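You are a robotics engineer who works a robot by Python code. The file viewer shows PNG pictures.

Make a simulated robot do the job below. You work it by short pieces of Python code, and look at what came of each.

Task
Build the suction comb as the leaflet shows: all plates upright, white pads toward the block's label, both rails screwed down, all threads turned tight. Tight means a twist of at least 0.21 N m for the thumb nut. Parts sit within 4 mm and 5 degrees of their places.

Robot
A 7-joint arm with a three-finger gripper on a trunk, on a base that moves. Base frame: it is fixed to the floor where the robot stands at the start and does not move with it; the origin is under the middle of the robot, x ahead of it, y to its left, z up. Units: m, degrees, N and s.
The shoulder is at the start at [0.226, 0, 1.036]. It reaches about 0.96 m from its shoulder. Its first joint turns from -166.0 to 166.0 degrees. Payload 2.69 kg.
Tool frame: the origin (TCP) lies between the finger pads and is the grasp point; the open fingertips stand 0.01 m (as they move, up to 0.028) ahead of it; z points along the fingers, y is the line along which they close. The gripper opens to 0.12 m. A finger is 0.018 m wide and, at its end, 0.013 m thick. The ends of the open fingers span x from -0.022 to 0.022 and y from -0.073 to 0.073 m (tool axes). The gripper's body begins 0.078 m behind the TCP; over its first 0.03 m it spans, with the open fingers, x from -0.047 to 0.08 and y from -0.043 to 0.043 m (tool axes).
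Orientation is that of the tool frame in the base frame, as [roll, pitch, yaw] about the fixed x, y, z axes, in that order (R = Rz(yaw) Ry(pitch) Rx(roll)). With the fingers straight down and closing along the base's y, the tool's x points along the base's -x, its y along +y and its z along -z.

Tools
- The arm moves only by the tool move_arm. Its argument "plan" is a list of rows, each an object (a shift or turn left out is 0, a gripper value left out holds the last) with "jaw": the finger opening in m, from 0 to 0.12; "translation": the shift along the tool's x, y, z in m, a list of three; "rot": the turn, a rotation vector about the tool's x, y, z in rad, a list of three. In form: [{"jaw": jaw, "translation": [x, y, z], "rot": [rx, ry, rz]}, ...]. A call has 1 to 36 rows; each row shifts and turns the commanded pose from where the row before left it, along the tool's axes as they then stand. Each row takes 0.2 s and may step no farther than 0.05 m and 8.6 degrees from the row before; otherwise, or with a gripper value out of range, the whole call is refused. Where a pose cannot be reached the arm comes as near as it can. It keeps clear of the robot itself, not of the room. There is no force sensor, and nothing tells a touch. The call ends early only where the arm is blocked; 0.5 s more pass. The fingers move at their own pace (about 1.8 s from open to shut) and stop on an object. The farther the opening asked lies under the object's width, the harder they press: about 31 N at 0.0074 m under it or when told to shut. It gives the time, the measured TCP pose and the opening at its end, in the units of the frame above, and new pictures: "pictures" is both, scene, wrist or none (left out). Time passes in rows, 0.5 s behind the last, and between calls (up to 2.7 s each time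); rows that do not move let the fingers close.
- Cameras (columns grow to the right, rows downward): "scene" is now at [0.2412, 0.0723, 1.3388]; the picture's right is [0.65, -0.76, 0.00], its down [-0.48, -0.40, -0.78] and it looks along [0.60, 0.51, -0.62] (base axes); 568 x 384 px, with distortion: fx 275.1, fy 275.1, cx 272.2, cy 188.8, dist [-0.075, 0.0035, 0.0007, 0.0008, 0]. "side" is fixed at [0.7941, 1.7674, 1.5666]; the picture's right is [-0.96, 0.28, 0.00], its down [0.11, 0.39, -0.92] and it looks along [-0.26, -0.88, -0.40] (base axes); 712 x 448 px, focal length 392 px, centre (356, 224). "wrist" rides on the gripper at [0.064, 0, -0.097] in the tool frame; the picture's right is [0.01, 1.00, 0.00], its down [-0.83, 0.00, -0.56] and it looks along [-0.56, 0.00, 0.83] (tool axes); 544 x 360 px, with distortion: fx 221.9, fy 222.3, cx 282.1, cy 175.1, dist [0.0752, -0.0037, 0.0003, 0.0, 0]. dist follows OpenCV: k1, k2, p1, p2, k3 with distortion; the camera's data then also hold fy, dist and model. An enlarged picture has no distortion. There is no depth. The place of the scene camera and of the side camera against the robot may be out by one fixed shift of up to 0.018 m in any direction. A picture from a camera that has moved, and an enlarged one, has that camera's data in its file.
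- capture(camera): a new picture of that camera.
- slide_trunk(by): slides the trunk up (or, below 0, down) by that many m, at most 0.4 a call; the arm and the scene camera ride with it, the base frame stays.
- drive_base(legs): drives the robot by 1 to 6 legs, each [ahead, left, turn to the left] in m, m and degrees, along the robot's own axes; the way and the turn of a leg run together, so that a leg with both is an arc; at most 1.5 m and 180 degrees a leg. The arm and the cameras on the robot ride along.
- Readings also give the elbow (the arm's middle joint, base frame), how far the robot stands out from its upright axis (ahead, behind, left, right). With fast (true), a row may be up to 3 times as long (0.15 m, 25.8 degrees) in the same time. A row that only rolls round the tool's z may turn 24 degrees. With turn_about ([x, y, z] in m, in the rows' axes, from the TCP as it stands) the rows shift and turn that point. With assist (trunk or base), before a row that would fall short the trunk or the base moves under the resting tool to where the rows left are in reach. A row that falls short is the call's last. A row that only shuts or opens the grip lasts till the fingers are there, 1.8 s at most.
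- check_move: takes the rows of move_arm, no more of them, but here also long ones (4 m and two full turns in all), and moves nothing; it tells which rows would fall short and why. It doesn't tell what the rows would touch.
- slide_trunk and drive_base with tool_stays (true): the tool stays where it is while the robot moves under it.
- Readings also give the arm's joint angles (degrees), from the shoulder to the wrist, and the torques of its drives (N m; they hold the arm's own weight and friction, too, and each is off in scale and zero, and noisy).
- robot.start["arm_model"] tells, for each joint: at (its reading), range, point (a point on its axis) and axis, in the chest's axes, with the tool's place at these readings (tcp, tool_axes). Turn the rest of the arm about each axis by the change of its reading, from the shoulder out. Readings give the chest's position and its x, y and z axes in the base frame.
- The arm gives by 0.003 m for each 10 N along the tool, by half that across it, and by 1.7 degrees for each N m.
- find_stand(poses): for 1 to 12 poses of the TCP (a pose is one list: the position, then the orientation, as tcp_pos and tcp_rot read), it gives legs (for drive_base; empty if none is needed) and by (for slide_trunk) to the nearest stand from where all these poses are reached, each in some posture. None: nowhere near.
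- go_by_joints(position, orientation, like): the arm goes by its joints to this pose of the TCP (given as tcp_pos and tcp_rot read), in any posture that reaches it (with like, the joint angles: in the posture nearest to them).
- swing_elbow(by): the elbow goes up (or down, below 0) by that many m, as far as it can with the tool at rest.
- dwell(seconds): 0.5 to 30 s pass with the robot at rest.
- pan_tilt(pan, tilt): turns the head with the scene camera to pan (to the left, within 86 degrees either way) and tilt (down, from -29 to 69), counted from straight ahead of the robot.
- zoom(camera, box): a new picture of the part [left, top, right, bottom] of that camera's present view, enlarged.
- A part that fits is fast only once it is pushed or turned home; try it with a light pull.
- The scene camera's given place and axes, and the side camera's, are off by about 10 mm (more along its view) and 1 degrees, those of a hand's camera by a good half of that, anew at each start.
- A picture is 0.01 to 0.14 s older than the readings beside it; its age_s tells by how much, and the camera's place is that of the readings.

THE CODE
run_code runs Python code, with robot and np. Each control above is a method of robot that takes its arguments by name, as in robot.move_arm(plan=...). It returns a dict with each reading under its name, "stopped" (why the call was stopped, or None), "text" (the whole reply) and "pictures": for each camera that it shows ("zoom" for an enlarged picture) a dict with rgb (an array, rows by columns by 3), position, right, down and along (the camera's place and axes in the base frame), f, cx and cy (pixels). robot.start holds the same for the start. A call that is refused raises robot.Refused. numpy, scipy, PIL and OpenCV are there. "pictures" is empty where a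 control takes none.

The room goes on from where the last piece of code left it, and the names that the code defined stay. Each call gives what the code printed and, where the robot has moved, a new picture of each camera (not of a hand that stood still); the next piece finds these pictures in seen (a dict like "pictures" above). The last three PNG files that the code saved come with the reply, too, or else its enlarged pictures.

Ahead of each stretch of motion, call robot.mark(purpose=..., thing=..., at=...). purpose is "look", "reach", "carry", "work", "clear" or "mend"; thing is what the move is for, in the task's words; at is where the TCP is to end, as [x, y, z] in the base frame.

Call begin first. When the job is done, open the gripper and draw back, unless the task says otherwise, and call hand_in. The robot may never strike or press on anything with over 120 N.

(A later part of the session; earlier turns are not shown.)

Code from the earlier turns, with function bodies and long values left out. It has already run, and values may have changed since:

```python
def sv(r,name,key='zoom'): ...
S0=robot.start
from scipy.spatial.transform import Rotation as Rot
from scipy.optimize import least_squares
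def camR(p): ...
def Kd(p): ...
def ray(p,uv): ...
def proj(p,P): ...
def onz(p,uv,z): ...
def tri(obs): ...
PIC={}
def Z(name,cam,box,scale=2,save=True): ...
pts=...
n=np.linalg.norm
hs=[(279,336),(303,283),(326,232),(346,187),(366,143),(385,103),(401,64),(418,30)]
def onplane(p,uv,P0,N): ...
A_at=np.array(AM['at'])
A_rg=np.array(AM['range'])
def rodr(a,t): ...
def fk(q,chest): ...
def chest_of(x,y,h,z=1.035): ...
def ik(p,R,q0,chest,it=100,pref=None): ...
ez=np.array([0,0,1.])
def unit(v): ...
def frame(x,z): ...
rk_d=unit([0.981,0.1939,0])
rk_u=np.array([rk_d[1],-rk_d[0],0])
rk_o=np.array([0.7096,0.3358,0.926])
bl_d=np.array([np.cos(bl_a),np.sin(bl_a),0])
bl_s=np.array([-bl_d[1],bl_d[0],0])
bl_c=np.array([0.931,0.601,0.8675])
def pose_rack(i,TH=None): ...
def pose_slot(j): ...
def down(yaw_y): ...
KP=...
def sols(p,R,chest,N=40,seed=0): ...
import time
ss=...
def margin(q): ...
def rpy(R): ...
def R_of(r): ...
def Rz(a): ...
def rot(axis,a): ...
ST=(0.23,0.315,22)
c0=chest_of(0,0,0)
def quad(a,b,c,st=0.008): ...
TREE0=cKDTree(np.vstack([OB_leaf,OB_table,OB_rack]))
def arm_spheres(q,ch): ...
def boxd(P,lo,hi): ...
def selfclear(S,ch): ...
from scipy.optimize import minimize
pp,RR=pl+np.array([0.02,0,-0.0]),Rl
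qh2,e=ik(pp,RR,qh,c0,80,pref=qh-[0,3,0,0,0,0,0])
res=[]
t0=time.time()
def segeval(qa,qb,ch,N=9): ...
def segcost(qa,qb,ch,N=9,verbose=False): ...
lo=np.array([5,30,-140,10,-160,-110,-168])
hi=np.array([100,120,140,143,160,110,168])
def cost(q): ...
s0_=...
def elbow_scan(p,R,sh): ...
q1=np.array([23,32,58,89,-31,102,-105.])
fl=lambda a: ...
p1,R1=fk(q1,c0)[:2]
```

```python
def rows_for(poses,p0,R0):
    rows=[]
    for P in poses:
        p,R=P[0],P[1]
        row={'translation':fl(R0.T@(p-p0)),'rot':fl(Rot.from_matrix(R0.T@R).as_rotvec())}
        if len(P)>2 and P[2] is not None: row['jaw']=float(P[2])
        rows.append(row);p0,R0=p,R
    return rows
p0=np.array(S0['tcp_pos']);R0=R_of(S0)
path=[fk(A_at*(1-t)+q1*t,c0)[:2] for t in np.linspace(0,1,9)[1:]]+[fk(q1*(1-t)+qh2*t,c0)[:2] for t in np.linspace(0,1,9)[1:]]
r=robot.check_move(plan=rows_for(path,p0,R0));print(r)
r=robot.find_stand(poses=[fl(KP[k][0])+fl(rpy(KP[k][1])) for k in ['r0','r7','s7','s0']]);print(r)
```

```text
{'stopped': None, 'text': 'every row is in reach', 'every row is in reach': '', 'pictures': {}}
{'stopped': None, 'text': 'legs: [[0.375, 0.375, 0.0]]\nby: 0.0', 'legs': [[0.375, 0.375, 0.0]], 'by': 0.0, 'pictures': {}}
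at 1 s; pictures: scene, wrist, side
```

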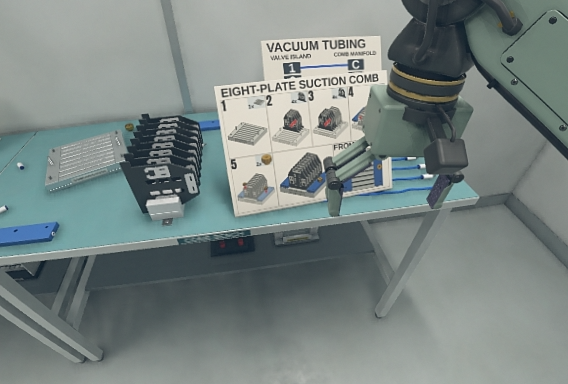

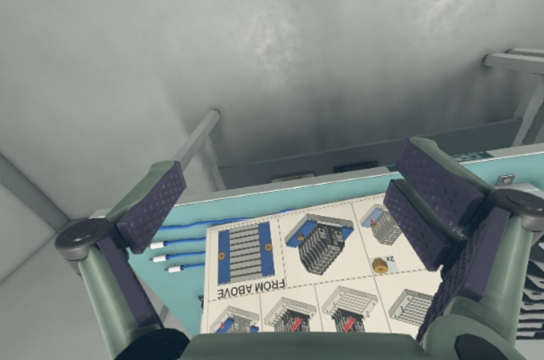

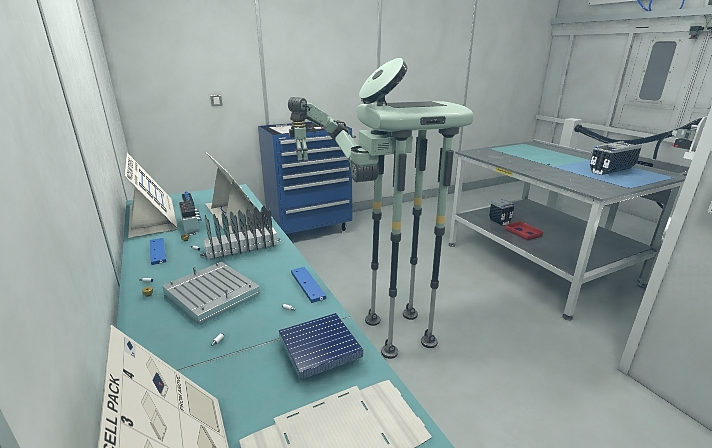

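```python
def loc(P,st): return Rz(-st[2])@(P[0]-np.array([st[0],st[1],0])),Rz(-st[2])@P[1]
def up(P,dz): return P[0]+ez*dz,P[1]
for st in [ST,(0.22,0.5,11),(0.2,0.55,0)]:
  for nm,pre in [('direct',[]),('loop',path)]:
    for tail in (['r0','s7'],['r7','s0']):
        seq=list(pre)+[loc(up(KP[tail[0]],0.05),st),loc(KP[tail[0]],st),loc(up(KP[tail[0]],0.05),st),loc(up(KP[tail[1]],0.05),st),loc(KP[tail[1]],st)]
        try: r=robot.check_move(plan=rows_for(seq,p0,R0));print(st,nm,tail,len(seq),r['text'][:400])
        except robot.Refused as e: print(st,nm,tail,'refused',e)
```

```text
(0.23, 0.315, 22) direct ['r0', 's7'] 5 would fall short: row 1, 2, 3, 4, 5 (row 1: joint 6, 7 at its end (1 is at the shoulder); short by 0.09 m and 48.0 degrees; another posture of the arm reaches the last pose; with assist the robot looks for a place from which the rows are in reach)
(0.23, 0.315, 22) direct ['r7', 's0'] 5 would fall short: row 1, 2, 3, 4, 5 (row 1: joint 6, 7 at its end (1 is at the shoulder); short by 0.141 m and 51.0 degrees; another posture of the arm reaches the last pose; with assist the robot looks for a place from which the rows are in reach)
(0.23, 0.315, 22) loop ['r0', 's7'] 21 every row is in reach
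(0.23, 0.315, 22) loop ['r7', 's0'] 21 every row is in reach
(0.22, 0.5, 11) direct ['r0', 's7'] 5 would fall short: row 1, 2, 3, 4, 5 (row 1: joint 6, 7 at its end (1 is at the shoulder); short by 0.155 m and 63.0 degrees; another posture of the arm reaches the last pose; with assist the robot looks for a place from which the rows are in reach)
(0.22, 0.5, 11) direct ['r7', 's0'] 5 would fall short: row 1, 2, 3, 4, 5 (row 1: joint 6, 7 at its end (1 is at the shoulder); short by 0.188 m and 64.0 degrees; another posture of the arm reaches the last pose; with assist the robot looks for a place from which the rows are in reach)
(0.22, 0.5, 11) loop ['r0', 's7'] 21 every row is in reach
(0.22, 0.5, 11) loop ['r7', 's0'] 21 every row is in reach
(0.2, 0.55, 0) direct ['r0', 's7'] 5 would fall short: row 1, 2, 3, 4, 5 (row 1: joint 6, 7 at its end (1 is at the shoulder); short by 0.124 m and 72.0 degrees; another posture of the arm reaches the last pose; with assist the robot looks for a place from which the rows are in reach)
(0.2, 0.55, 0) direct ['r7', 's0'] 5 would fall short: row 1, 2, 3, 4, 5 (row 1: joint 6, 7 at its end (1 is at the shoulder); short by 0.188 m and 71.0 degrees; another posture of the arm reaches the last pose; with assist the robot looks for a place from which the rows are in reach)
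(0.2, 0.55, 0) loop ['r0', 's7'] 21 every row is in reach
(0.2, 0.55, 0) loop ['r7', 's0'] 21 every row is in reach
at 1 s; pictures: scene, wrist, side
```

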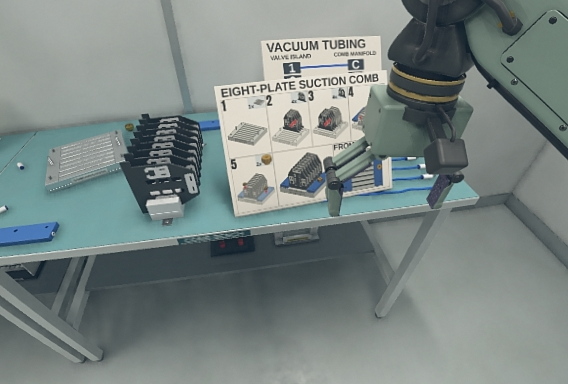

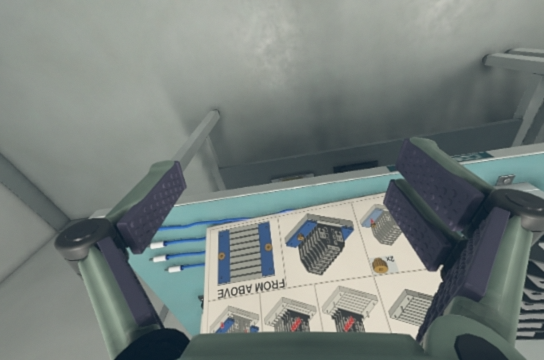

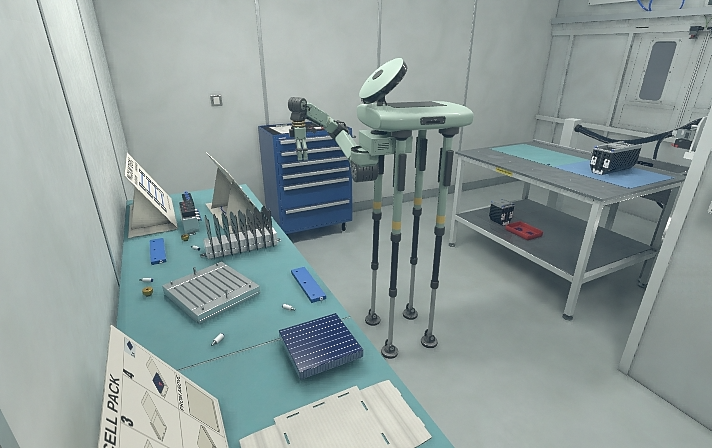

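```python
from scipy.interpolate import CubicSpline
def resample(dense,dp=0.04,dr=8.2,ease=2):
    # dense: list of (p,R); returns poses at even 'effort' with eased ends
    c=[0]
    for a,b in zip(dense[:-1],dense[1:]):
        c.append(c[-1]+max(n(b[0]-a[0])/dp,np.degrees(Rot.from_matrix(a[1].T@b[1]).magnitude())/dr,1e-9))
    c=np.array(c);T=c[-1]
    for N in range(max(1,int(np.ceil(T))),200):
        w=np.ones(N)
        for i in range(min(ease,N//2)):
            w[i]=w[N-1-i]=(i+1)/(ease+1)
        if T/w.sum()<=1.0:break
    s=np.cumsum(w)/w.sum()*T;out=[]
    for x in s:
        i=min(max(np.searchsorted(c,x)-1,0),len(dense)-2);t=np.clip((x-c[i])/(c[i+1]-c[i]),0,1)
        a,b=dense[i],dense[i+1]
        out.append((a[0]*(1-t)+b[0]*t,a[1]@Rot.from_rotvec(t*Rot.from_matrix(a[1].T@b[1]).as_rotvec()).as_matrix()))
    return out
cs=CubicSpline([0,0.5,1],[A_at,q1,qh2])
qs=[np.clip(0.5*cs(t)+0.5*np.array([np.interp(t,[0,.5,1],[A_at[i],q1[i],qh2[i]]) for i in range(7)]),A_rg[:,0]-1,A_rg[:,1]+1) for t in np.linspace(0,1,200)]
dense=[fk(q,c0)[:2] for q in qs]
off=p0-dense[0][0];dense=[(d_[0]+off*(1-i/199),d_[1]) for i,d_ in enumerate(dense)]
print(min(selfclear(arm_spheres(q,c0)[0],c0) for q in qs[40:160]),min((TREE0.query(arm_spheres(q,c0)[0][:,:3])[0]-arm_spheres(q,c0)[0][:,3]).min() for q in qs))
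ps=resample(dense);print(len(ps))
print(robot.check_move(plan=rows_for(ps[1::2]+[ps[-1]]+[loc(KP['r0'],ST),loc(up(KP['r0'],0.05),ST),loc(up(KP['s7'],0.05),ST),loc(KP['s7'],ST)],p0,R0))['text'])
```

```text
0.05465780450590474 0.09847624862413279
44
every row is in reach
at 1 s; pictures: scene, wrist, side
```

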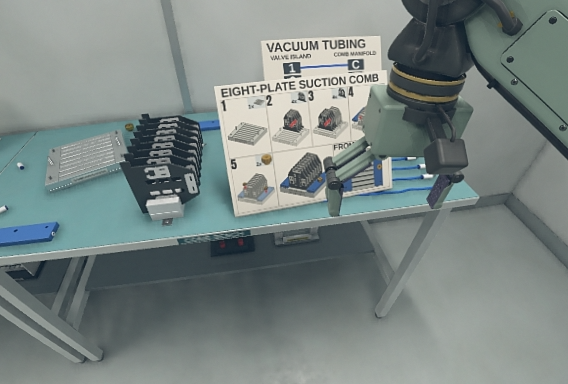

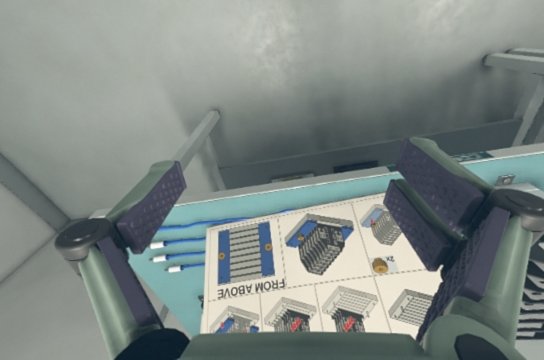

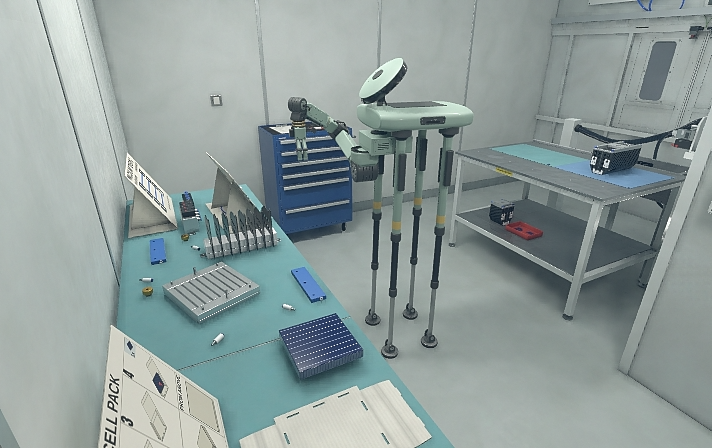

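```python
CMD=[p0.copy(),R0.copy()];LAST=[S0]
def brief(r):
    e=np.array(r['tcp_pos'])-CMD[0];a=np.degrees(Rot.from_matrix(R_of(r)@CMD[1].T).as_rotvec())
    print('t',r['time'],'stop',r['stopped'],'tcp',r['tcp_pos'],r['tcp_rot'],'w',r['width'],'err mm',(e*1000).round(1),'deg',a.round(2));print('  q',r['joint angles'],'elbow',r['elbow'],'tq',r['joint torques'],'chest',r['chest position'])
def run(poses,quiet=False,**kw):
    for i in range(0,len(poses),36):
        part=poses[i:i+36]
        r=robot.move_arm(plan=rows_for(part,CMD[0],CMD[1]),**kw);LAST[0]=r
        CMD[0],CMD[1]=part[-1][0].copy(),part[-1][1].copy()
        if r['stopped'] or n(np.array(r['tcp_pos'])-CMD[0])>0.012:
            print('!!',r['text']);brief(r);CMD[0],CMD[1]=np.array(r['tcp_pos']),R_of(r);r['bad']=True;return r
    if not quiet:brief(r)
    return r
def wj(ps,jaw,i0=0): return [(P[0],P[1],jaw if i>=i0 else (P[2] if len(P)>2 else None)) for i,P in enumerate(ps)]
robot.mark(purpose='reach',thing='first plate',at=fl(KP['r0'][0]))
psj=wj(ps,0.016)
r=run(psj[:26])
if not r.get('bad'): r=run(psj[26:])
```

```text
t 7.1 stop None tcp [0.3985, -0.3142, 1.0762] [43.5, 27.9, -153.5] w 0.016 err mm [ 1.  -0.9 -0.7] deg [-0.2   0.03  0.23]
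  q [76.1, 34.6, -31.3, 94.5, 21.1, 106.9, -127.1] elbow [0.2976, -0.2186, 0.7563] tq [0.06, 16.37, 3.36, 6.1, -0.13, -1.13, 0.14] chest [0.1261, 0.0007, 1.0354]
t 11.1 stop None tcp [0.4311, -0.2273, 1.0463] [179.8, 15.1, -100.6] w 0.016 err mm [ 2.2  1.1 -0.7] deg [0.13 0.17 0.27]
  q [-11.8, 112.0, 61.9, 120.1, 51.6, 115.2, -18.0] elbow [0.5544, 0.0365, 1.1872] tq [-0.07, 11.62, -6.76, -4.1, -0.17, 0.53, 0.04] chest [0.1261, 0.0007, 1.0358]
at 11 s; pictures: scene, wrist, side
```

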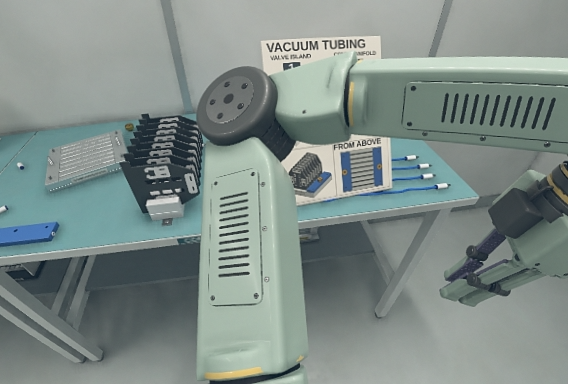

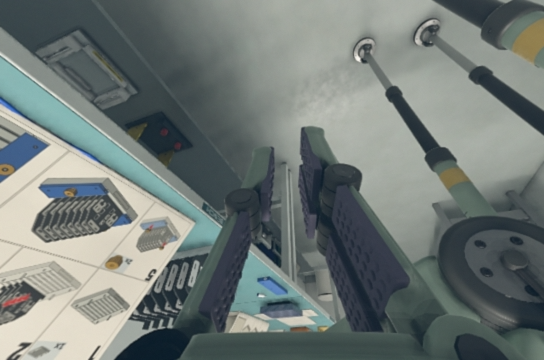

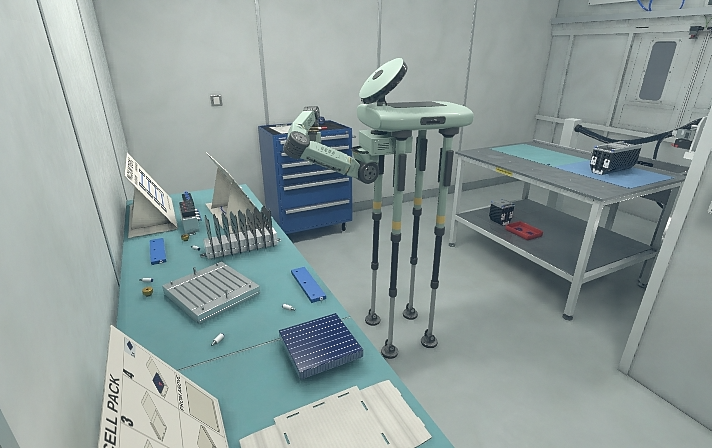

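```python
Z('w_fing0','wrist',[200,110,400,245],scale=2)
robot.mark(purpose='reach',thing='first plate',at=[0.70,0.27,1.046])
rb=LAST[0]
r=robot.drive_base(legs=[[0.27,0.275,22]]);print(r['text'])
r=robot.pan_tilt(pan=-14,tilt=45);print(r['text']);LAST[0]=r
```

```text
time: 13.9
tcp_pos: [0.6965, 0.2655, 1.0452]
tcp_rot: [179.7, 14.9, -79.1]
width: 0.016
joint angles: [-11.8, 112.0, 61.9, 120.0, 51.5, 115.2, -18.1]
joint torques: [-0.04, 12.07, -6.39, -3.94, -0.13, 0.62, 0.05]
elbow: [0.712, 0.5594, 1.1842]
trunk travel left (down, up): [-0.613, 0.0]
robot x, y, heading: [0.2129, 0.3157, 21.4]
stands out: [0.629, 0.306, 0.306, 0.345]
chest position: [0.3296, 0.3662, 1.0362]
chest axes: [[0.9297, 0.3682, 0.0004], [-0.3682, 0.9297, 0.0003], [-0.0002, -0.0004, 1.0]]
head pan, tilt: [2.0, 42.1]
time: 15.1
tcp_pos: [0.6977, 0.2671, 1.0474]
tcp_rot: [179.7, 14.9, -79.1]
width: 0.016
joint angles: [-11.8, 112.0, 61.9, 120.0, 51.5, 115.3, -18.1]
joint torques: [-0.28, 11.75, -6.55, -3.73, -0.16, 0.5, 0.1]
elbow: [0.712, 0.5594, 1.1842]
trunk travel left (down, up): [-0.613, 0.0]
robot x, y, heading: [0.2131, 0.3162, 21.4]
stands out: [0.63, 0.306, 0.306, 0.345]
chest position: [0.3303, 0.367, 1.0369]
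chest axes: [[0.9297, 0.3684, 0.0], [-0.3684, 0.9297, 0.0], [0.0, 0.0, 1.0]]
head pan, tilt: [-13.9, 45.0]
at 15 s; pictures: scene, wrist, side, w_fing0.png
```

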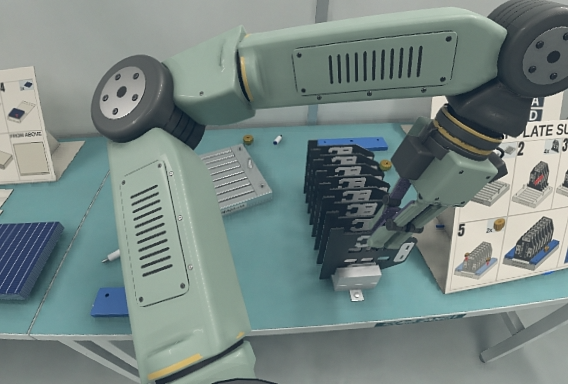

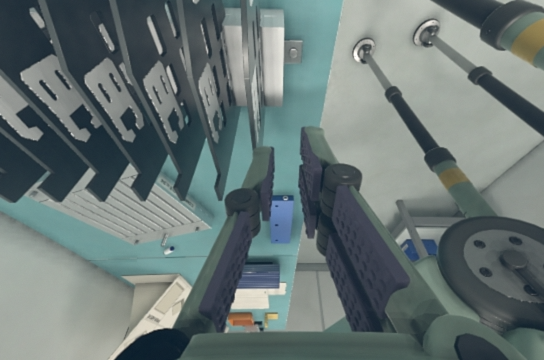

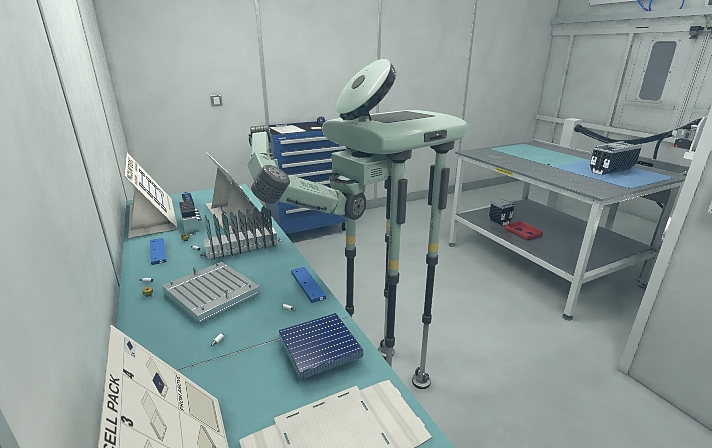

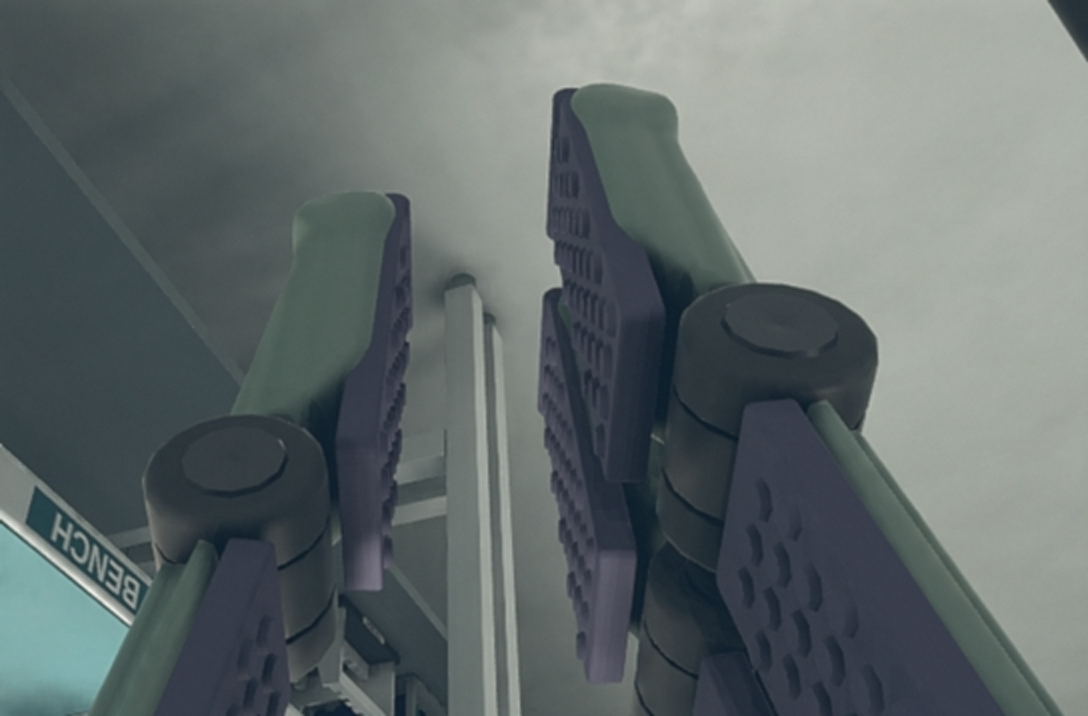

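```python
def sync(r): CMD[0],CMD[1]=np.array(r['tcp_pos']),R_of(r)
r=LAST[0];sync(r)
TOOL={}
def tool_now():
    r=robot.capture(camera='wrist');return r
r=robot.capture(camera='wrist');print(r.keys());print({k:v for k,v in r['pictures']['wrist'].items() if k!='rgb'})
Z('w1','wrist',[110,0,410,220],scale=2.5)
Z('h1','scene',[295,130,445,310],scale=2.5)
Z('h1b','scene',[325,195,435,270],scale=2)
```

```text
dict_keys(['stopped', 'text', 'taken', 'pictures'])
{'position': array([0.7153, 0.1818, 1.1233]), 'right': array([-0.9805, -0.1966,  0.0033]), 'down': array([-0.1272,  0.6465,  0.7523]), 'along': array([-0.1501,  0.7372, -0.6588]), 'f': 221.9, 'cx': 282.1, 'cy': 175.1, 'fy': 222.3, 'dist': array([ 0.0752, -0.0037,  0.0003,  0.    ,  0.    ]), 'model': 'radial', 'age_s': 0.072}
at 15 s; pictures: w1.png, h1.png, h1b.png
```

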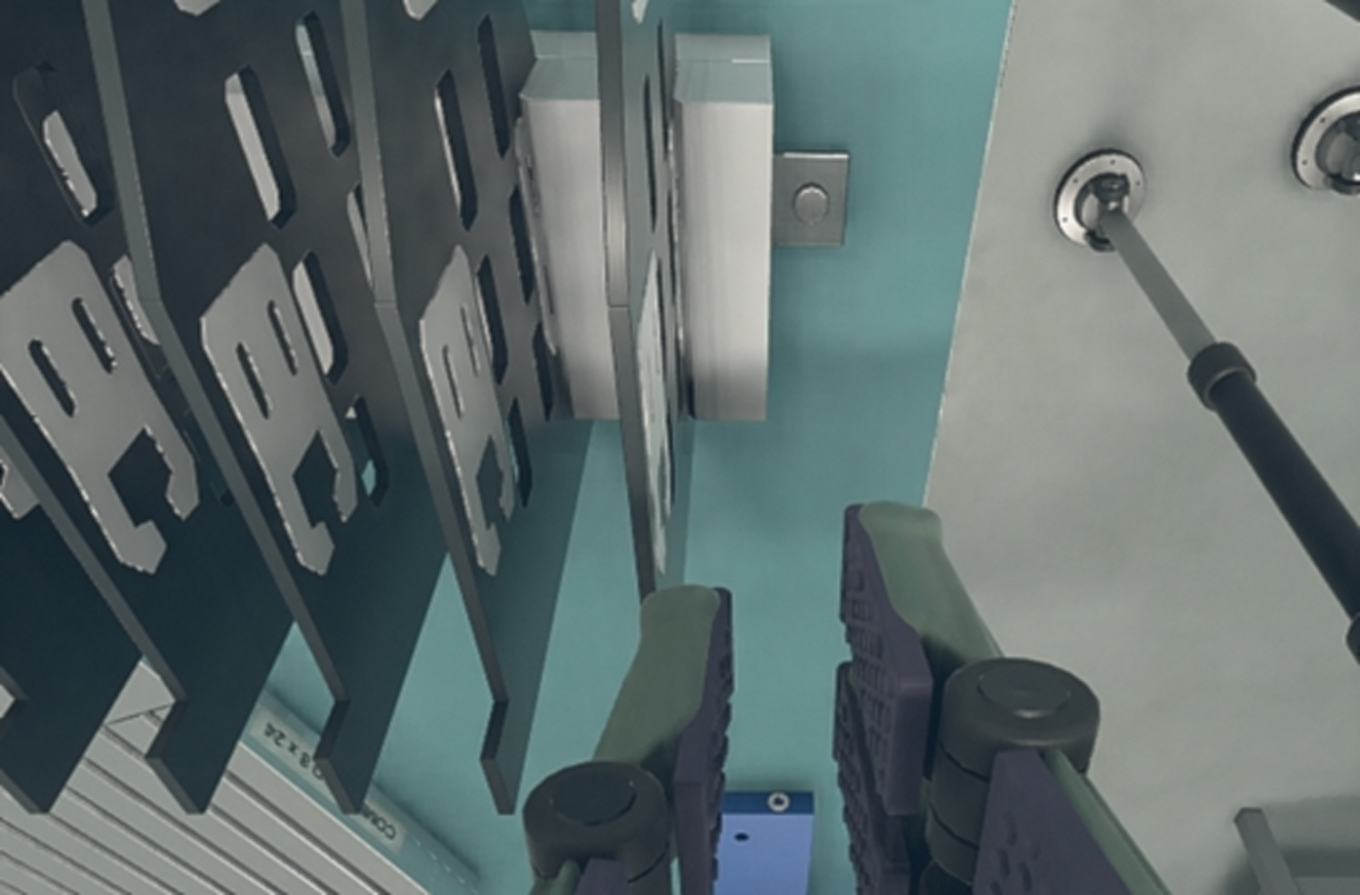

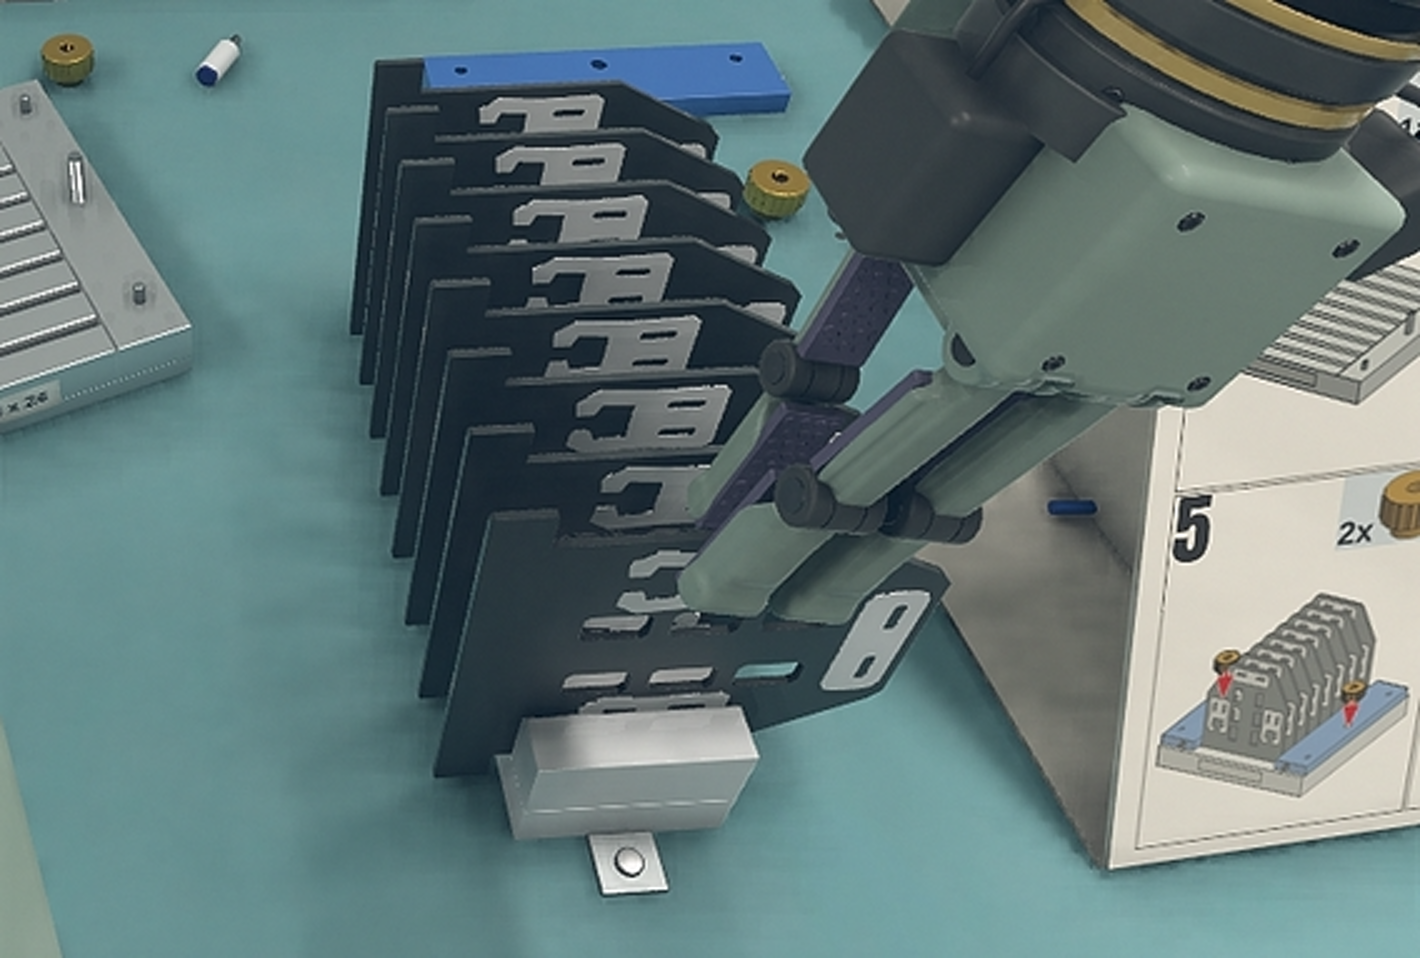

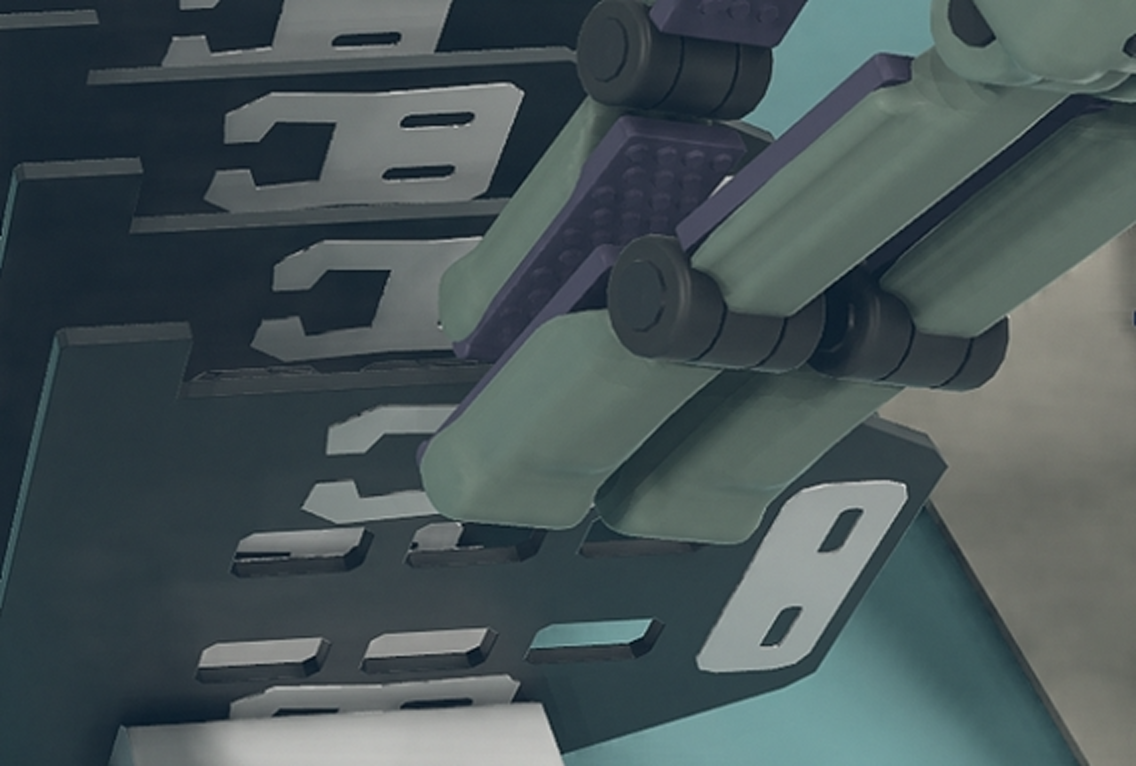

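```python
def setstate(names,r,stand):
    for k in names: PIC[k]['tool']=(np.array(r['tcp_pos']),R_of(r));PIC[k]['stand']=stand;PIC[k]['w']=r['width']
setstate(['h_blk','s_blk','s_rack','h_rack','h_pl','s_grip','h_grip','s_all','s_leaf'],S0,0)
setstate(['w_fing0'],rb,0);setstate(['w1','h1','h1b'],LAST[0],1)
# parameters: name -> (value, prior sigma)
PR={}
def par(k,v,s): PR[k]=[np.atleast_1d(np.array(v,float)).copy(),np.atleast_1d(np.array(v,float)).copy(),np.ones(np.size(v))*s]
for c,(a,b) in {'scene':(0.010,1.0),'side':(0.012,1.0),'wrist':(0.005,0.6)}.items():
    par(c+'_t',[0,0,0],a);par(c+'_r',[0,0,0],np.radians(b))
par('shift',[0,0,0],0.006);par('st0',[0,0,0,0],np.array([0.002,0.002,0.001,0.003]))
par('rack',[0.7096,0.3358,0.926,np.radians(11.2)],0.05);par('rpitch',0.032,0.0005)
par('blk',[0.931,0.601,0.8675,np.radians(31.8)],0.05)
for k,v in dict(hb=.0625,ht=.077,ut=.019,us=.1015,H=.150,htip=.032,th=.003,bw=.114,bl=.106,bh=.03,ss=.099,pd=.081,ph=.01,sh=.028,ztip=.027,zrear=-.01,pado=0.,fx1=.004,fx2=.022,fx0=.009).items(): par(k,v,0.004)
par('fx1',.004,.0005);par('fx2',.022,.0005);par('fx0',.009,.0005);par('pado',0,0.001);par('ztip',.0275,.001);par('zrear',-.01,.01)
for i in range(8): par('pl%d'%i,[0,0,0],np.array([0.0004,0.0003,0.006]))
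def cur(): return {k:(v[0] if len(v[0])>1 else v[0][0]) for k,v in PR.items()}
def fixcam(p,V):
    c=p['cam'];R=camR(p);U,_,Vt=np.linalg.svd(R);R=U@Vt
    pos=np.array(p['position'])+R@V[c+'_t']+(V['shift'] if c!='wrist' else 0);R=R@Rot.from_rotvec(V[c+'_r']).as_matrix()
    if c!='side' and ('st%d'%p['stand']) in V:
        s=V['st%d'%p['stand']];Q=Rz(np.degrees(s[3]));pos=Q@pos+s[:3];R=Q@R
    q=dict(p);q['position']=pos;q['right'],q['down'],q['along']=R.T;return q
def toolof(p,V):
    t,R=p['tool']
    if ('st%d'%p['stand']) in V:
        s=V['st%d'%p['stand']];Q=Rz(np.degrees(s[3]));t=Q@t+s[:3];R=Q@R
    return t,R
def pfeat(V,f):
    sg=-1 if f.startswith('-') else 1;f=f.lstrip('-')
    s,u={'to':(V['ht'],0),'ti':(V['ht'],V['ut']),'tc':(V['hb'],V['ut']),'sh':(V['hb'],V['us']),'tip':(V['htip'],V['H'])}[f];return sg*s,u
def rackpt(V,i,f,side):
    s,u=pfeat(V,f);a=V['rack'][3];d=np.array([np.cos(a),np.sin(a),0]);ur=np.array([d[1],-d[0],0]);e=V['pl%d'%i]
    return V['rack'][:3]+d*(V['rpitch']*i+side*V['th']/2+e[0]+e[2]*(s+0.05))+ur*(u+e[1])+ez*s
def blkpt(V,d_,s_,z_):
    a=V['blk'][3];d=np.array([np.cos(a),np.sin(a),0]);s=np.array([-d[1],d[0],0]);return V['blk'][:3]+d*d_+s*s_+ez*z_
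def bfeat(V,f):
    sd=-1 if 'F' in f[1:] else 1;ss_=1 if 'L' in f[1:] else -1
    if f[0]=='c':return blkpt(V,sd*V['bl'],ss_*V['bw'],0)
    if f[0]=='b':return blkpt(V,sd*V['bl'],ss_*V['bw'],-V['bh'])
    if f[0]=='p':return blkpt(V,sd*V['pd'],ss_*V['ss'],V['ph'])
    if f[0]=='s':return blkpt(V,0,ss_*V['ss'],V['sh'])
OBS=[]
def ob(pic,uv,fn,sig=1.5,tag=''): OBS.append((pic,np.array(uv,float),fn,sig,tag))
def ob_r(pic,i,f,side,uv,sig=1.5): ob(pic,uv,lambda V,p:rackpt(V,i,f,side),sig,'r%d%s%d'%(i,f,side))
def ob_b(pic,f,uv,sig=1.5): ob(pic,uv,lambda V,p:bfeat(V,f),sig,f)
def ob_f(pic,xk,sx,sy,zk,uv,sig=4):
    def fn(V,p):
        t,R=toolof(p,V);return t+R@np.array([sx*V[xk],sy*(p['w']/2+V['pado']),V[zk]])
    ob(pic,uv,fn,sig,'f'+xk+zk)
for k,(a,b) in pts.items(): ob_b('h_blk',k,a,2 if k[0] in 'ps' else 1.5);ob_b('s_blk',k,b,2 if k[0] in 'ps' else 1.5)
ob_b('s_blk','cFR',(849,138));ob_b('s_blk','bBL',(583,875));ob_b('s_blk','bBR',(169,521))
for f,uv in {'cFR':(191,327),'bFR':(191,368),'cBR':(37,80),'pFR':(139,286),'pBR':(25,96),'sR':(76,156)}.items(): ob_b('h1',f,uv,2)
for i in range(8): ob_r('h_rack',i,'to',-1,(hs[i][0],hs[i][1]+3),2);ob_r('s_rack',i,'to',0,ss[i],2.5)
for i,uv in enumerate([(492,519),(470,433),(449,357),(432,286),(414,222),(400,164),(386,112),(375,63)]): ob_r('h1',i,'to',-1,uv,2)
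for i,uv in enumerate([(436,777),(420,697),(407,625),(394,557),(382,495),(371,437),(361,384),(352,335)]): ob_r('h1',i,'-to',-1,uv,2)
for f,uv in {'to':(62,59),'ti':(165,50),'tc':(194,109),'sh':(626,68),'tip':(902,163),'-tip':(960,384),'-to':(329,605)}.items(): ob_r('h_pl',0,f,-1,uv,2)
ob_r('s_rack',0,'sh',0,(1016,137),2.5);ob_r('s_rack',0,'-to',0,(1144,661),2.5);ob_r('s_rack',7,'sh',0,(268,259),2.5);ob_r('s_rack',7,'-to',0,(390,820),2.5)
for i,f,uv in [(0,'to',(60,346)),(0,'ti',(192,339)),(1,'to',(18,180)),(1,'ti',(142,174)),(1,'tc',(131,233)),(0,'tip',(947,467))]: ob_r('h1b',i,f,-1,uv,2)
for i,f,a,b in [(0,'sh',(608,305),(628,305)),(1,'sh',(375,304),(395,304)),(1,'tc',(494,700),(507,701)),(1,'ti',(481,758),(496,758)),(1,'to',(500,813),(513,813)),(2,'sh',(141,301),(160,301)),(2,'tc',(336,700),(348,700)),(2,'ti',(314,757),(328,757)),(2,'to',(347,813),(360,813)),(3,'ti',(146,757),(160,757)),(3,'to',(192,813),(206,813)),(4,'to',(36,813),(50,813))]:
    ob_r('w1',i,f,1,a);ob_r('w1',i,f,-1,b)
for xk,sx,sy,zk,uv in [('fx0',1,-1,'ztip',(410,195)),('fx2',1,1,'ztip',(553,90)),('fx1',-1,1,'ztip',(543,290)),('fx1',1,1,'ztip',(547,235)),('fx0',1,-1,'zrear',(386,452)),('fx0',-1,-1,'zrear',(381,588)),('fx2',1,1,'zrear',(622,318)),('fx1',1,1,'zrear',(606,482)),('fx1',-1,1,'zrear',(598,549)),('fx2',-1,1,'zrear',(588,681))]: ob_f('w_fing0',xk,sx,sy,zk,uv)
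ob_f('h1b','fx0',-1,-1,'zrear',(622,120));ob_f('h1b','fx0',1,-1,'zrear',(745,135));ob_f('h1b','fx0',-1,-1,'ztip',(462,358),5)
def pinproj(q,X):
    Q=(X-q['position'])@camR(q);return np.array([q['f']*Q[0]/Q[2]+q['cx'],q['f']*Q[1]/Q[2]+q['cy']])
def solve(free=None,show=3.0,obs=None):
    obs=obs or OBS;keys=[k for k in PR if free is None or k in free]
    def unpack(x):
        i=0
        for k in keys:
            m=len(PR[k][0]);PR[k][0]=PR[k][1]+x[i:i+m]*PR[k][2];i+=m
    def resid(x):
        unpack(x);V=cur();C={};out=[]
        for pic,uv,fn,sig,tag in obs:
            if pic not in C:C[pic]=fixcam(PIC[pic],V)
            X=fn(V,PIC[pic])
            if isinstance(X,tuple):
                a,b=pinproj(C[pic],X[0]),pinproj(C[pic],X[1]);t=unit(b-a);out.append(np.array([(uv-a)@[-t[1],t[0]]/sig,0]))
            else: out.append((pinproj(C[pic],X)-uv)/sig)
        return np.r_[np.concatenate(out),x]
    x0=np.concatenate([(PR[k][0]-PR[k][1])/PR[k][2] for k in keys])
    o=least_squares(resid,x0,loss='soft_l1',f_scale=2,diff_step=None);rr=resid(o.x)
    e=rr[:2*len(obs)].reshape(-1,2);print('rms',np.sqrt((e**2).mean()).round(2))
    for (pic,uv,fn,sig,tag),ee in zip(obs,e):
        if n(ee)>show:print('  out',pic,tag,uv,(ee*sig).round(1))
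    cov=np.linalg.inv(o.jac.T@o.jac);sdv=np.sqrt(np.diag(cov));i=0;SD={}
    for k in keys: m=len(PR[k][0]);SD[k]=sdv[i:i+m]*PR[k][2];i+=m
    return SD
def report(SD,keys=None):
    for k in SD:
        if keys is None or k in keys: print(k,(PR[k][0]*1000).round(1),'+-',(SD[k]*1000).round(1))
t0=time.time();SD=solve();report(SD);print(time.time()-t0)
```

```text
Traceback (most recent call last):
  File "code28", line 54, in <module>
    for i in range(8): ob_r('h_rack',i,'to',-1,(hs[i][0],hs[i][1]+3),2);ob_r('s_rack',i,'to',0,ss[i],2.5)
                                                                        ~~~~^^^^^^^^^^^^^^^^^^^^^^^^^^^^^
  File "code28", line 45, in ob_r
    def ob_r(pic,i,f,side,uv,sig=1.5): ob(pic,uv,lambda V,p:rackpt(V,i,f,side),sig,'r%d%s%d'%(i,f,side))
                                       ~~^^^^^^^^^^^^^^^^^^^^^^^^^^^^^^^^^^^^^^^^^^^^^^^^^^^^^^^^^^^^^^^
  File "code28", line 44, in ob
    def ob(pic,uv,fn,sig=1.5,tag=''): OBS.append((pic,np.array(uv,float),fn,sig,tag))
                                                      ~~~~~~~~^^^^^^^^^^
ValueError: setting an array element with a sequence. The requested array has an inhomogeneous shape after 1 dimensions. The detected shape was (2,) + inhomogeneous part.
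at 15 s; pictures: none, as the robot has not moved
```

```python
OBS.clear()
ss_r=[(1100,200),(994,219),(885,238),(774,256),(662,275),(548,295),(432,317),(313,337)]
bpts={'cFL':((180,635),(1296,421)),'cBL':((221,313),(566,773)),'cBR':((891,153),(147,421)),
'pFL':((222,555),(1184,406)),'pBL':((253,314),(624,669)),'pBR':((850,168),(256,372)),'pFR':((901,368),(795,156)),
'sL':((206,382),(905,472)),'sR':((853,219),(525,203)),'bFL':((243,705),(1306,516))}
for k,(a,b) in bpts.items(): ob_b('h_blk',k,a,2 if k[0] in 'ps' else 1.5);ob_b('s_blk',k,b,2 if k[0] in 'ps' else 1.5)
ob_b('s_blk','cFR',(849,138));ob_b('s_blk','bBL',(583,875));ob_b('s_blk','bBR',(169,521))
for f,uv in {'cFR':(191,327),'bFR':(191,368),'cBR':(37,80),'pFR':(139,286),'pBR':(25,96),'sR':(76,156)}.items(): ob_b('h1',f,uv,2)
for i in range(8): ob_r('h_rack',i,'to',-1,(hs[i][0],hs[i][1]+3),2);ob_r('s_rack',i,'to',0,ss_r[i],2.5)
for i,uv in enumerate([(492,519),(470,433),(449,357),(432,286),(414,222),(400,164),(386,112),(375,63)]): ob_r('h1',i,'to',-1,uv,2)
for i,uv in enumerate([(436,777),(420,697),(407,625),(394,557),(382,495),(371,437),(361,384),(352,335)]): ob_r('h1',i,'-to',-1,uv,2)
for f,uv in {'to':(62,59),'ti':(165,50),'tc':(194,109),'sh':(626,68),'tip':(902,163),'-tip':(960,384),'-to':(329,605)}.items(): ob_r('h_pl',0,f,-1,uv,2)
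ob_r('s_rack',0,'sh',0,(1016,137),2.5);ob_r('s_rack',0,'-to',0,(1144,661),2.5);ob_r('s_rack',7,'sh',0,(268,259),2.5);ob_r('s_rack',7,'-to',0,(390,820),2.5)
for i,f,uv in [(0,'to',(60,346)),(0,'ti',(192,339)),(1,'to',(18,180)),(1,'ti',(142,174)),(1,'tc',(131,233)),(0,'tip',(947,467))]: ob_r('h1b',i,f,-1,uv,2)
for i,f,a,b in [(0,'sh',(608,305),(628,305)),(1,'sh',(375,304),(395,304)),(1,'tc',(494,700),(507,701)),(1,'ti',(481,758),(496,758)),(1,'to',(500,813),(513,813)),(2,'sh',(141,301),(160,301)),(2,'tc',(336,700),(348,700)),(2,'ti',(314,757),(328,757)),(2,'to',(347,813),(360,813)),(3,'ti',(146,757),(160,757)),(3,'to',(192,813),(206,813)),(4,'to',(36,813),(50,813))]:
    ob_r('w1',i,f,1,a);ob_r('w1',i,f,-1,b)
for xk,sx,sy,zk,uv in [('fx0',1,-1,'ztip',(410,195)),('fx2',1,1,'ztip',(553,90)),('fx1',-1,1,'ztip',(543,290)),('fx1',1,1,'ztip',(547,235)),('fx0',1,-1,'zrear',(386,452)),('fx0',-1,-1,'zrear',(381,588)),('fx2',1,1,'zrear',(622,318)),('fx1',1,1,'zrear',(606,482)),('fx1',-1,1,'zrear',(598,549)),('fx2',-1,1,'zrear',(588,681))]: ob_f('w_fing0',xk,sx,sy,zk,uv)
ob_f('h1b','fx0',-1,-1,'zrear',(622,120));ob_f('h1b','fx0',1,-1,'zrear',(745,135));ob_f('h1b','fx0',-1,-1,'ztip',(462,358),5)
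def pinproj(q,X):
    Q=(X-q['position'])@camR(q);return np.array([q['f']*Q[0]/Q[2]+q['cx'],q['f']*Q[1]/Q[2]+q['cy']])
def solve(free=None,show=3.0,obs=None):
    obs=obs or OBS;keys=[k for k in PR if free is None or k in free]
    def unpack(x):
        i=0
        for k in keys:
            m=len(PR[k][0]);PR[k][0]=PR[k][1]+x[i:i+m]*PR[k][2];i+=m
    def resid(x):
        unpack(x);V=cur();C={};out=[]
        for pic,uv,fn,sig,tag in obs:
            if pic not in C:C[pic]=fixcam(PIC[pic],V)
            X=fn(V,PIC[pic])
            if isinstance(X,tuple):
                a,b=pinproj(C[pic],X[0]),pinproj(C[pic],X[1]);t=unit(b-a);out.append(np.array([(uv-a)@[-t[1],t[0]]/sig,0]))
            else: out.append((pinproj(C[pic],X)-uv)/sig)
        return np.r_[np.concatenate(out),x]
    x0=np.concatenate([(PR[k][0]-PR[k][1])/PR[k][2] for k in keys])
    o=least_squares(resid,x0,loss='soft_l1',f_scale=2,max_nfev=40);rr=resid(o.x)
    e=rr[:2*len(obs)].reshape(-1,2);print('rms',np.sqrt((e**2).mean()).round(2))
    for (pic,uv,fn,sig,tag),ee in zip(obs,e):
        if n(ee)>show:print('  out',pic,tag,uv,(ee*sig).round(1))
    cov=np.linalg.inv(o.jac.T@o.jac);sdv=np.sqrt(np.diag(cov));i=0;SD={}
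    for k in keys: m=len(PR[k][0]);SD[k]=sdv[i:i+m]*PR[k][2];i+=m
    return SD
def report(SD,keys=None):
    for k in SD:
        if keys is None or k in keys: print(k,(PR[k][0]*1000).round(1),'+-',(SD[k]*1000).round(1))
t0=time.time();SD=solve();report(SD);print(time.time()-t0)
```

```text
rms 0.82
  out h_blk bFL [243. 705.] [-3.7  3.7]
  out s_blk bBR [169. 521.] [ 0.9 -4.5]
  out w_fing0 ffx0ztip [410. 195.] [-12.1   2.7]
scene_t [ 2.1 -2.7 -6. ] +- [4.9 4.9 5. ]
scene_r [ 2.1 -4.7 16.5] +- [1.4 3.2 3. ]
side_t [-3.9 -0.6  2.4] +- [6.8 5.4 7.5]
side_r [-1.4  2.8 -0.8] +- [1.7 3.9 2.2]
wrist_t [-4.5 -6.4 -8.5] +- [0.5 0.9 1.4]
wrist_r [0.  8.8 9.3] +- [4.3 4.3 3.4]
shift [-0.9 -3.3  2.8] +- [4.9 5.1 4.9]
st0 [ 1.6 -0.3  0.4 -0.5] +- [1.7 1.7 0.8 1.4]
rack [709.7 336.9 932.7 180. ] +- [0.6 0.6 1.2 4.2]
rpitch [32.1] +- [0.2]
blk [933.9 603.1 879.4 543.1] +- [1.7 1.7 1.4 4.1]
hb [62.3] +- [0.4]
ht [77.] +- [0.4]
ut [19.3] +- [0.2]
us [102.3] +- [0.5]
H [149.8] +- [0.6]
htip [31.4] +- [0.4]
th [2.7] +- [0.1]
bw [114.8] +- [0.5]
bl [105.1] +- [0.5]
bh [30.9] +- [0.4]
ss [100.4] +- [0.4]
pd [80.4] +- [0.4]
ph [9.6] +- [0.3]
sh [27.9] +- [0.4]
ztip [27.8] +- [1.]
zrear [-20.2] +- [1.2]
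pado [1.6] +- [0.2]
fx1 [4.] +- [0.3]
fx2 [21.8] +- [0.3]
fx0 [8.5] +- [0.3]
pl0 [-0.1  0.1 -0.1] +- [0.3 0.2 2.8]
pl1 [ 0.1 -0.  -0.1] +- [0.3 0.2 3.2]
pl2 [0.  0.  1.6] +- [0.3 0.2 3.2]
pl3 [0.  0.  1.1] +- [0.3 0.2 3.3]
pl4 [-0.   0.1 -0.2] +- [0.3 0.2 3.6]
pl5 [ 0.  -0.   1.3] +- [0.4 0.3 4.2]
pl6 [-0.  -0.1  0.8] +- [0.4 0.3 4.3]
pl7 [-0.  -0.   0.2] +- [0.4 0.3 3.8]
6.974975109100342
at 15 s; pictures: none, as the robot has not moved
```

```python
def frames():
    global V,rk_d,rk_u,rk_o,bl_d,bl_s,bl_c
    V=cur();a=V['rack'][3];rk_d=np.array([np.cos(a),np.sin(a),0]);rk_u=np.array([rk_d[1],-rk_d[0],0]);rk_o=V['rack'][:3].copy()
    a=V['blk'][3];bl_d=np.array([np.cos(a),np.sin(a),0]);bl_s=np.array([-bl_d[1],bl_d[0],0]);bl_c=V['blk'][:3].copy()
frames();GS=0.055;GU=0.078
def dense_path(W,blend=0.3,M=40):
    # W: waypoints (p,R,dp,[blend]); straight legs with rounded corners; dp = largest step per row on the leg that ends there
    def lerp(a,b,t): return (a[0]*(1-t)+b[0]*t,a[1]@Rot.from_rotvec(t*Rot.from_matrix(a[1].T@b[1]).as_rotvec()).as_matrix())
    out=[];K=len(W);L=[max(n(W[i+1][0]-W[i][0]),0.2*Rot.from_matrix(W[i][1].T@W[i+1][1]).magnitude(),1e-6) for i in range(K-1)]
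    rad=[0]+[min(W[i][3] if len(W[i])>3 else 1,0.5*L[i-1],0.5*L[i]) for i in range(1,K-1)]+[0]
    for i in range(K-1):
        for t in np.linspace(rad[i]/L[i],1-rad[i+1]/L[i],M): out.append(lerp(W[i],W[i+1],t)+(W[i+1][2],))
        if i<K-2 and rad[i+1]>0:
            a=lerp(W[i],W[i+1],1-rad[i+1]/L[i]);c=lerp(W[i+1],W[i+2],rad[i+1]/L[i+1])
            for t in np.linspace(0,1,M)[1:-1]: out.append(lerp(lerp(a,W[i+1],t),lerp(W[i+1],c,t),t)+(W[i+1][2]*(1-t)+W[i+2][2]*t,))
    return out
def resample2(dense,dr=8.2,ease=1):
    c=[0]
    for a,b in zip(dense[:-1],dense[1:]): c.append(c[-1]+max(n(b[0]-a[0])/b[2],np.degrees(Rot.from_matrix(a[1].T@b[1]).magnitude())/dr,1e-9))
    c=np.array(c);T=c[-1]
    for N in range(max(1,int(np.ceil(T))),300):
        w=np.ones(N)
        for i in range(min(ease,N//2)): w[i]=w[N-1-i]=(i+1)/(ease+1)
        if T/w.sum()<=1.0:break
    out=[]
    for x in np.cumsum(w)/w.sum()*T:
        i=min(max(np.searchsorted(c,x)-1,0),len(dense)-2);t=np.clip((x-c[i])/(c[i+1]-c[i]),0,1);a,b=dense[i],dense[i+1]
        out.append((a[0]*(1-t)+b[0]*t,a[1]@Rot.from_rotvec(t*Rot.from_matrix(a[1].T@b[1]).as_rotvec()).as_matrix()))
    return out
def plan(*W,start=None,dr=8.2,ease=1):
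    s=start or CMD
    return resample2(dense_path([(s[0],s[1],0.04)]+list(W)),dr,ease)
def ZS(name,cam,box,scale=2,r=None,save=True):
    p=Z(name,cam,box,scale,save);setstate([name],r or LAST[0],STAND[0]);return p
STAND=[1]
pg,Rg=pose_rack(0);print(pg,rpy(Rg),CMD[0])
robot.mark(purpose='reach',thing='first plate',at=fl(pg))
ps=plan((pg+ez*0.055,Rg,0.015,0.008),(pg,Rg,0.015));print(len(ps))
r=run(ps)
ZS('w2','wrist',[180,60,400,260],2.5);ZS('h2','scene',[305,190,425,290],2)
```

```text
[0.7237 0.2602 0.9877] [-180.       15.      -79.6875] [0.6977 0.2671 1.0474]
7
t 16.9 stop None tcp [0.7236, 0.2604, 0.9859] [-179.9, 15.1, -79.4] w 0.016 err mm [-0.1  0.2 -1.8] deg [ 0.12 -0.08  0.26]
  q [-12.0, 111.4, 71.8, 121.8, 58.9, 107.9, -13.7] elbow [0.7199, 0.5568, 1.176] tq [-0.74, 11.77, -7.35, -2.88, -0.03, 0.43, 0.08] chest [0.3303, 0.367, 1.0366]
at 17 s; pictures: scene, wrist, side, w2.png, h2.png
```

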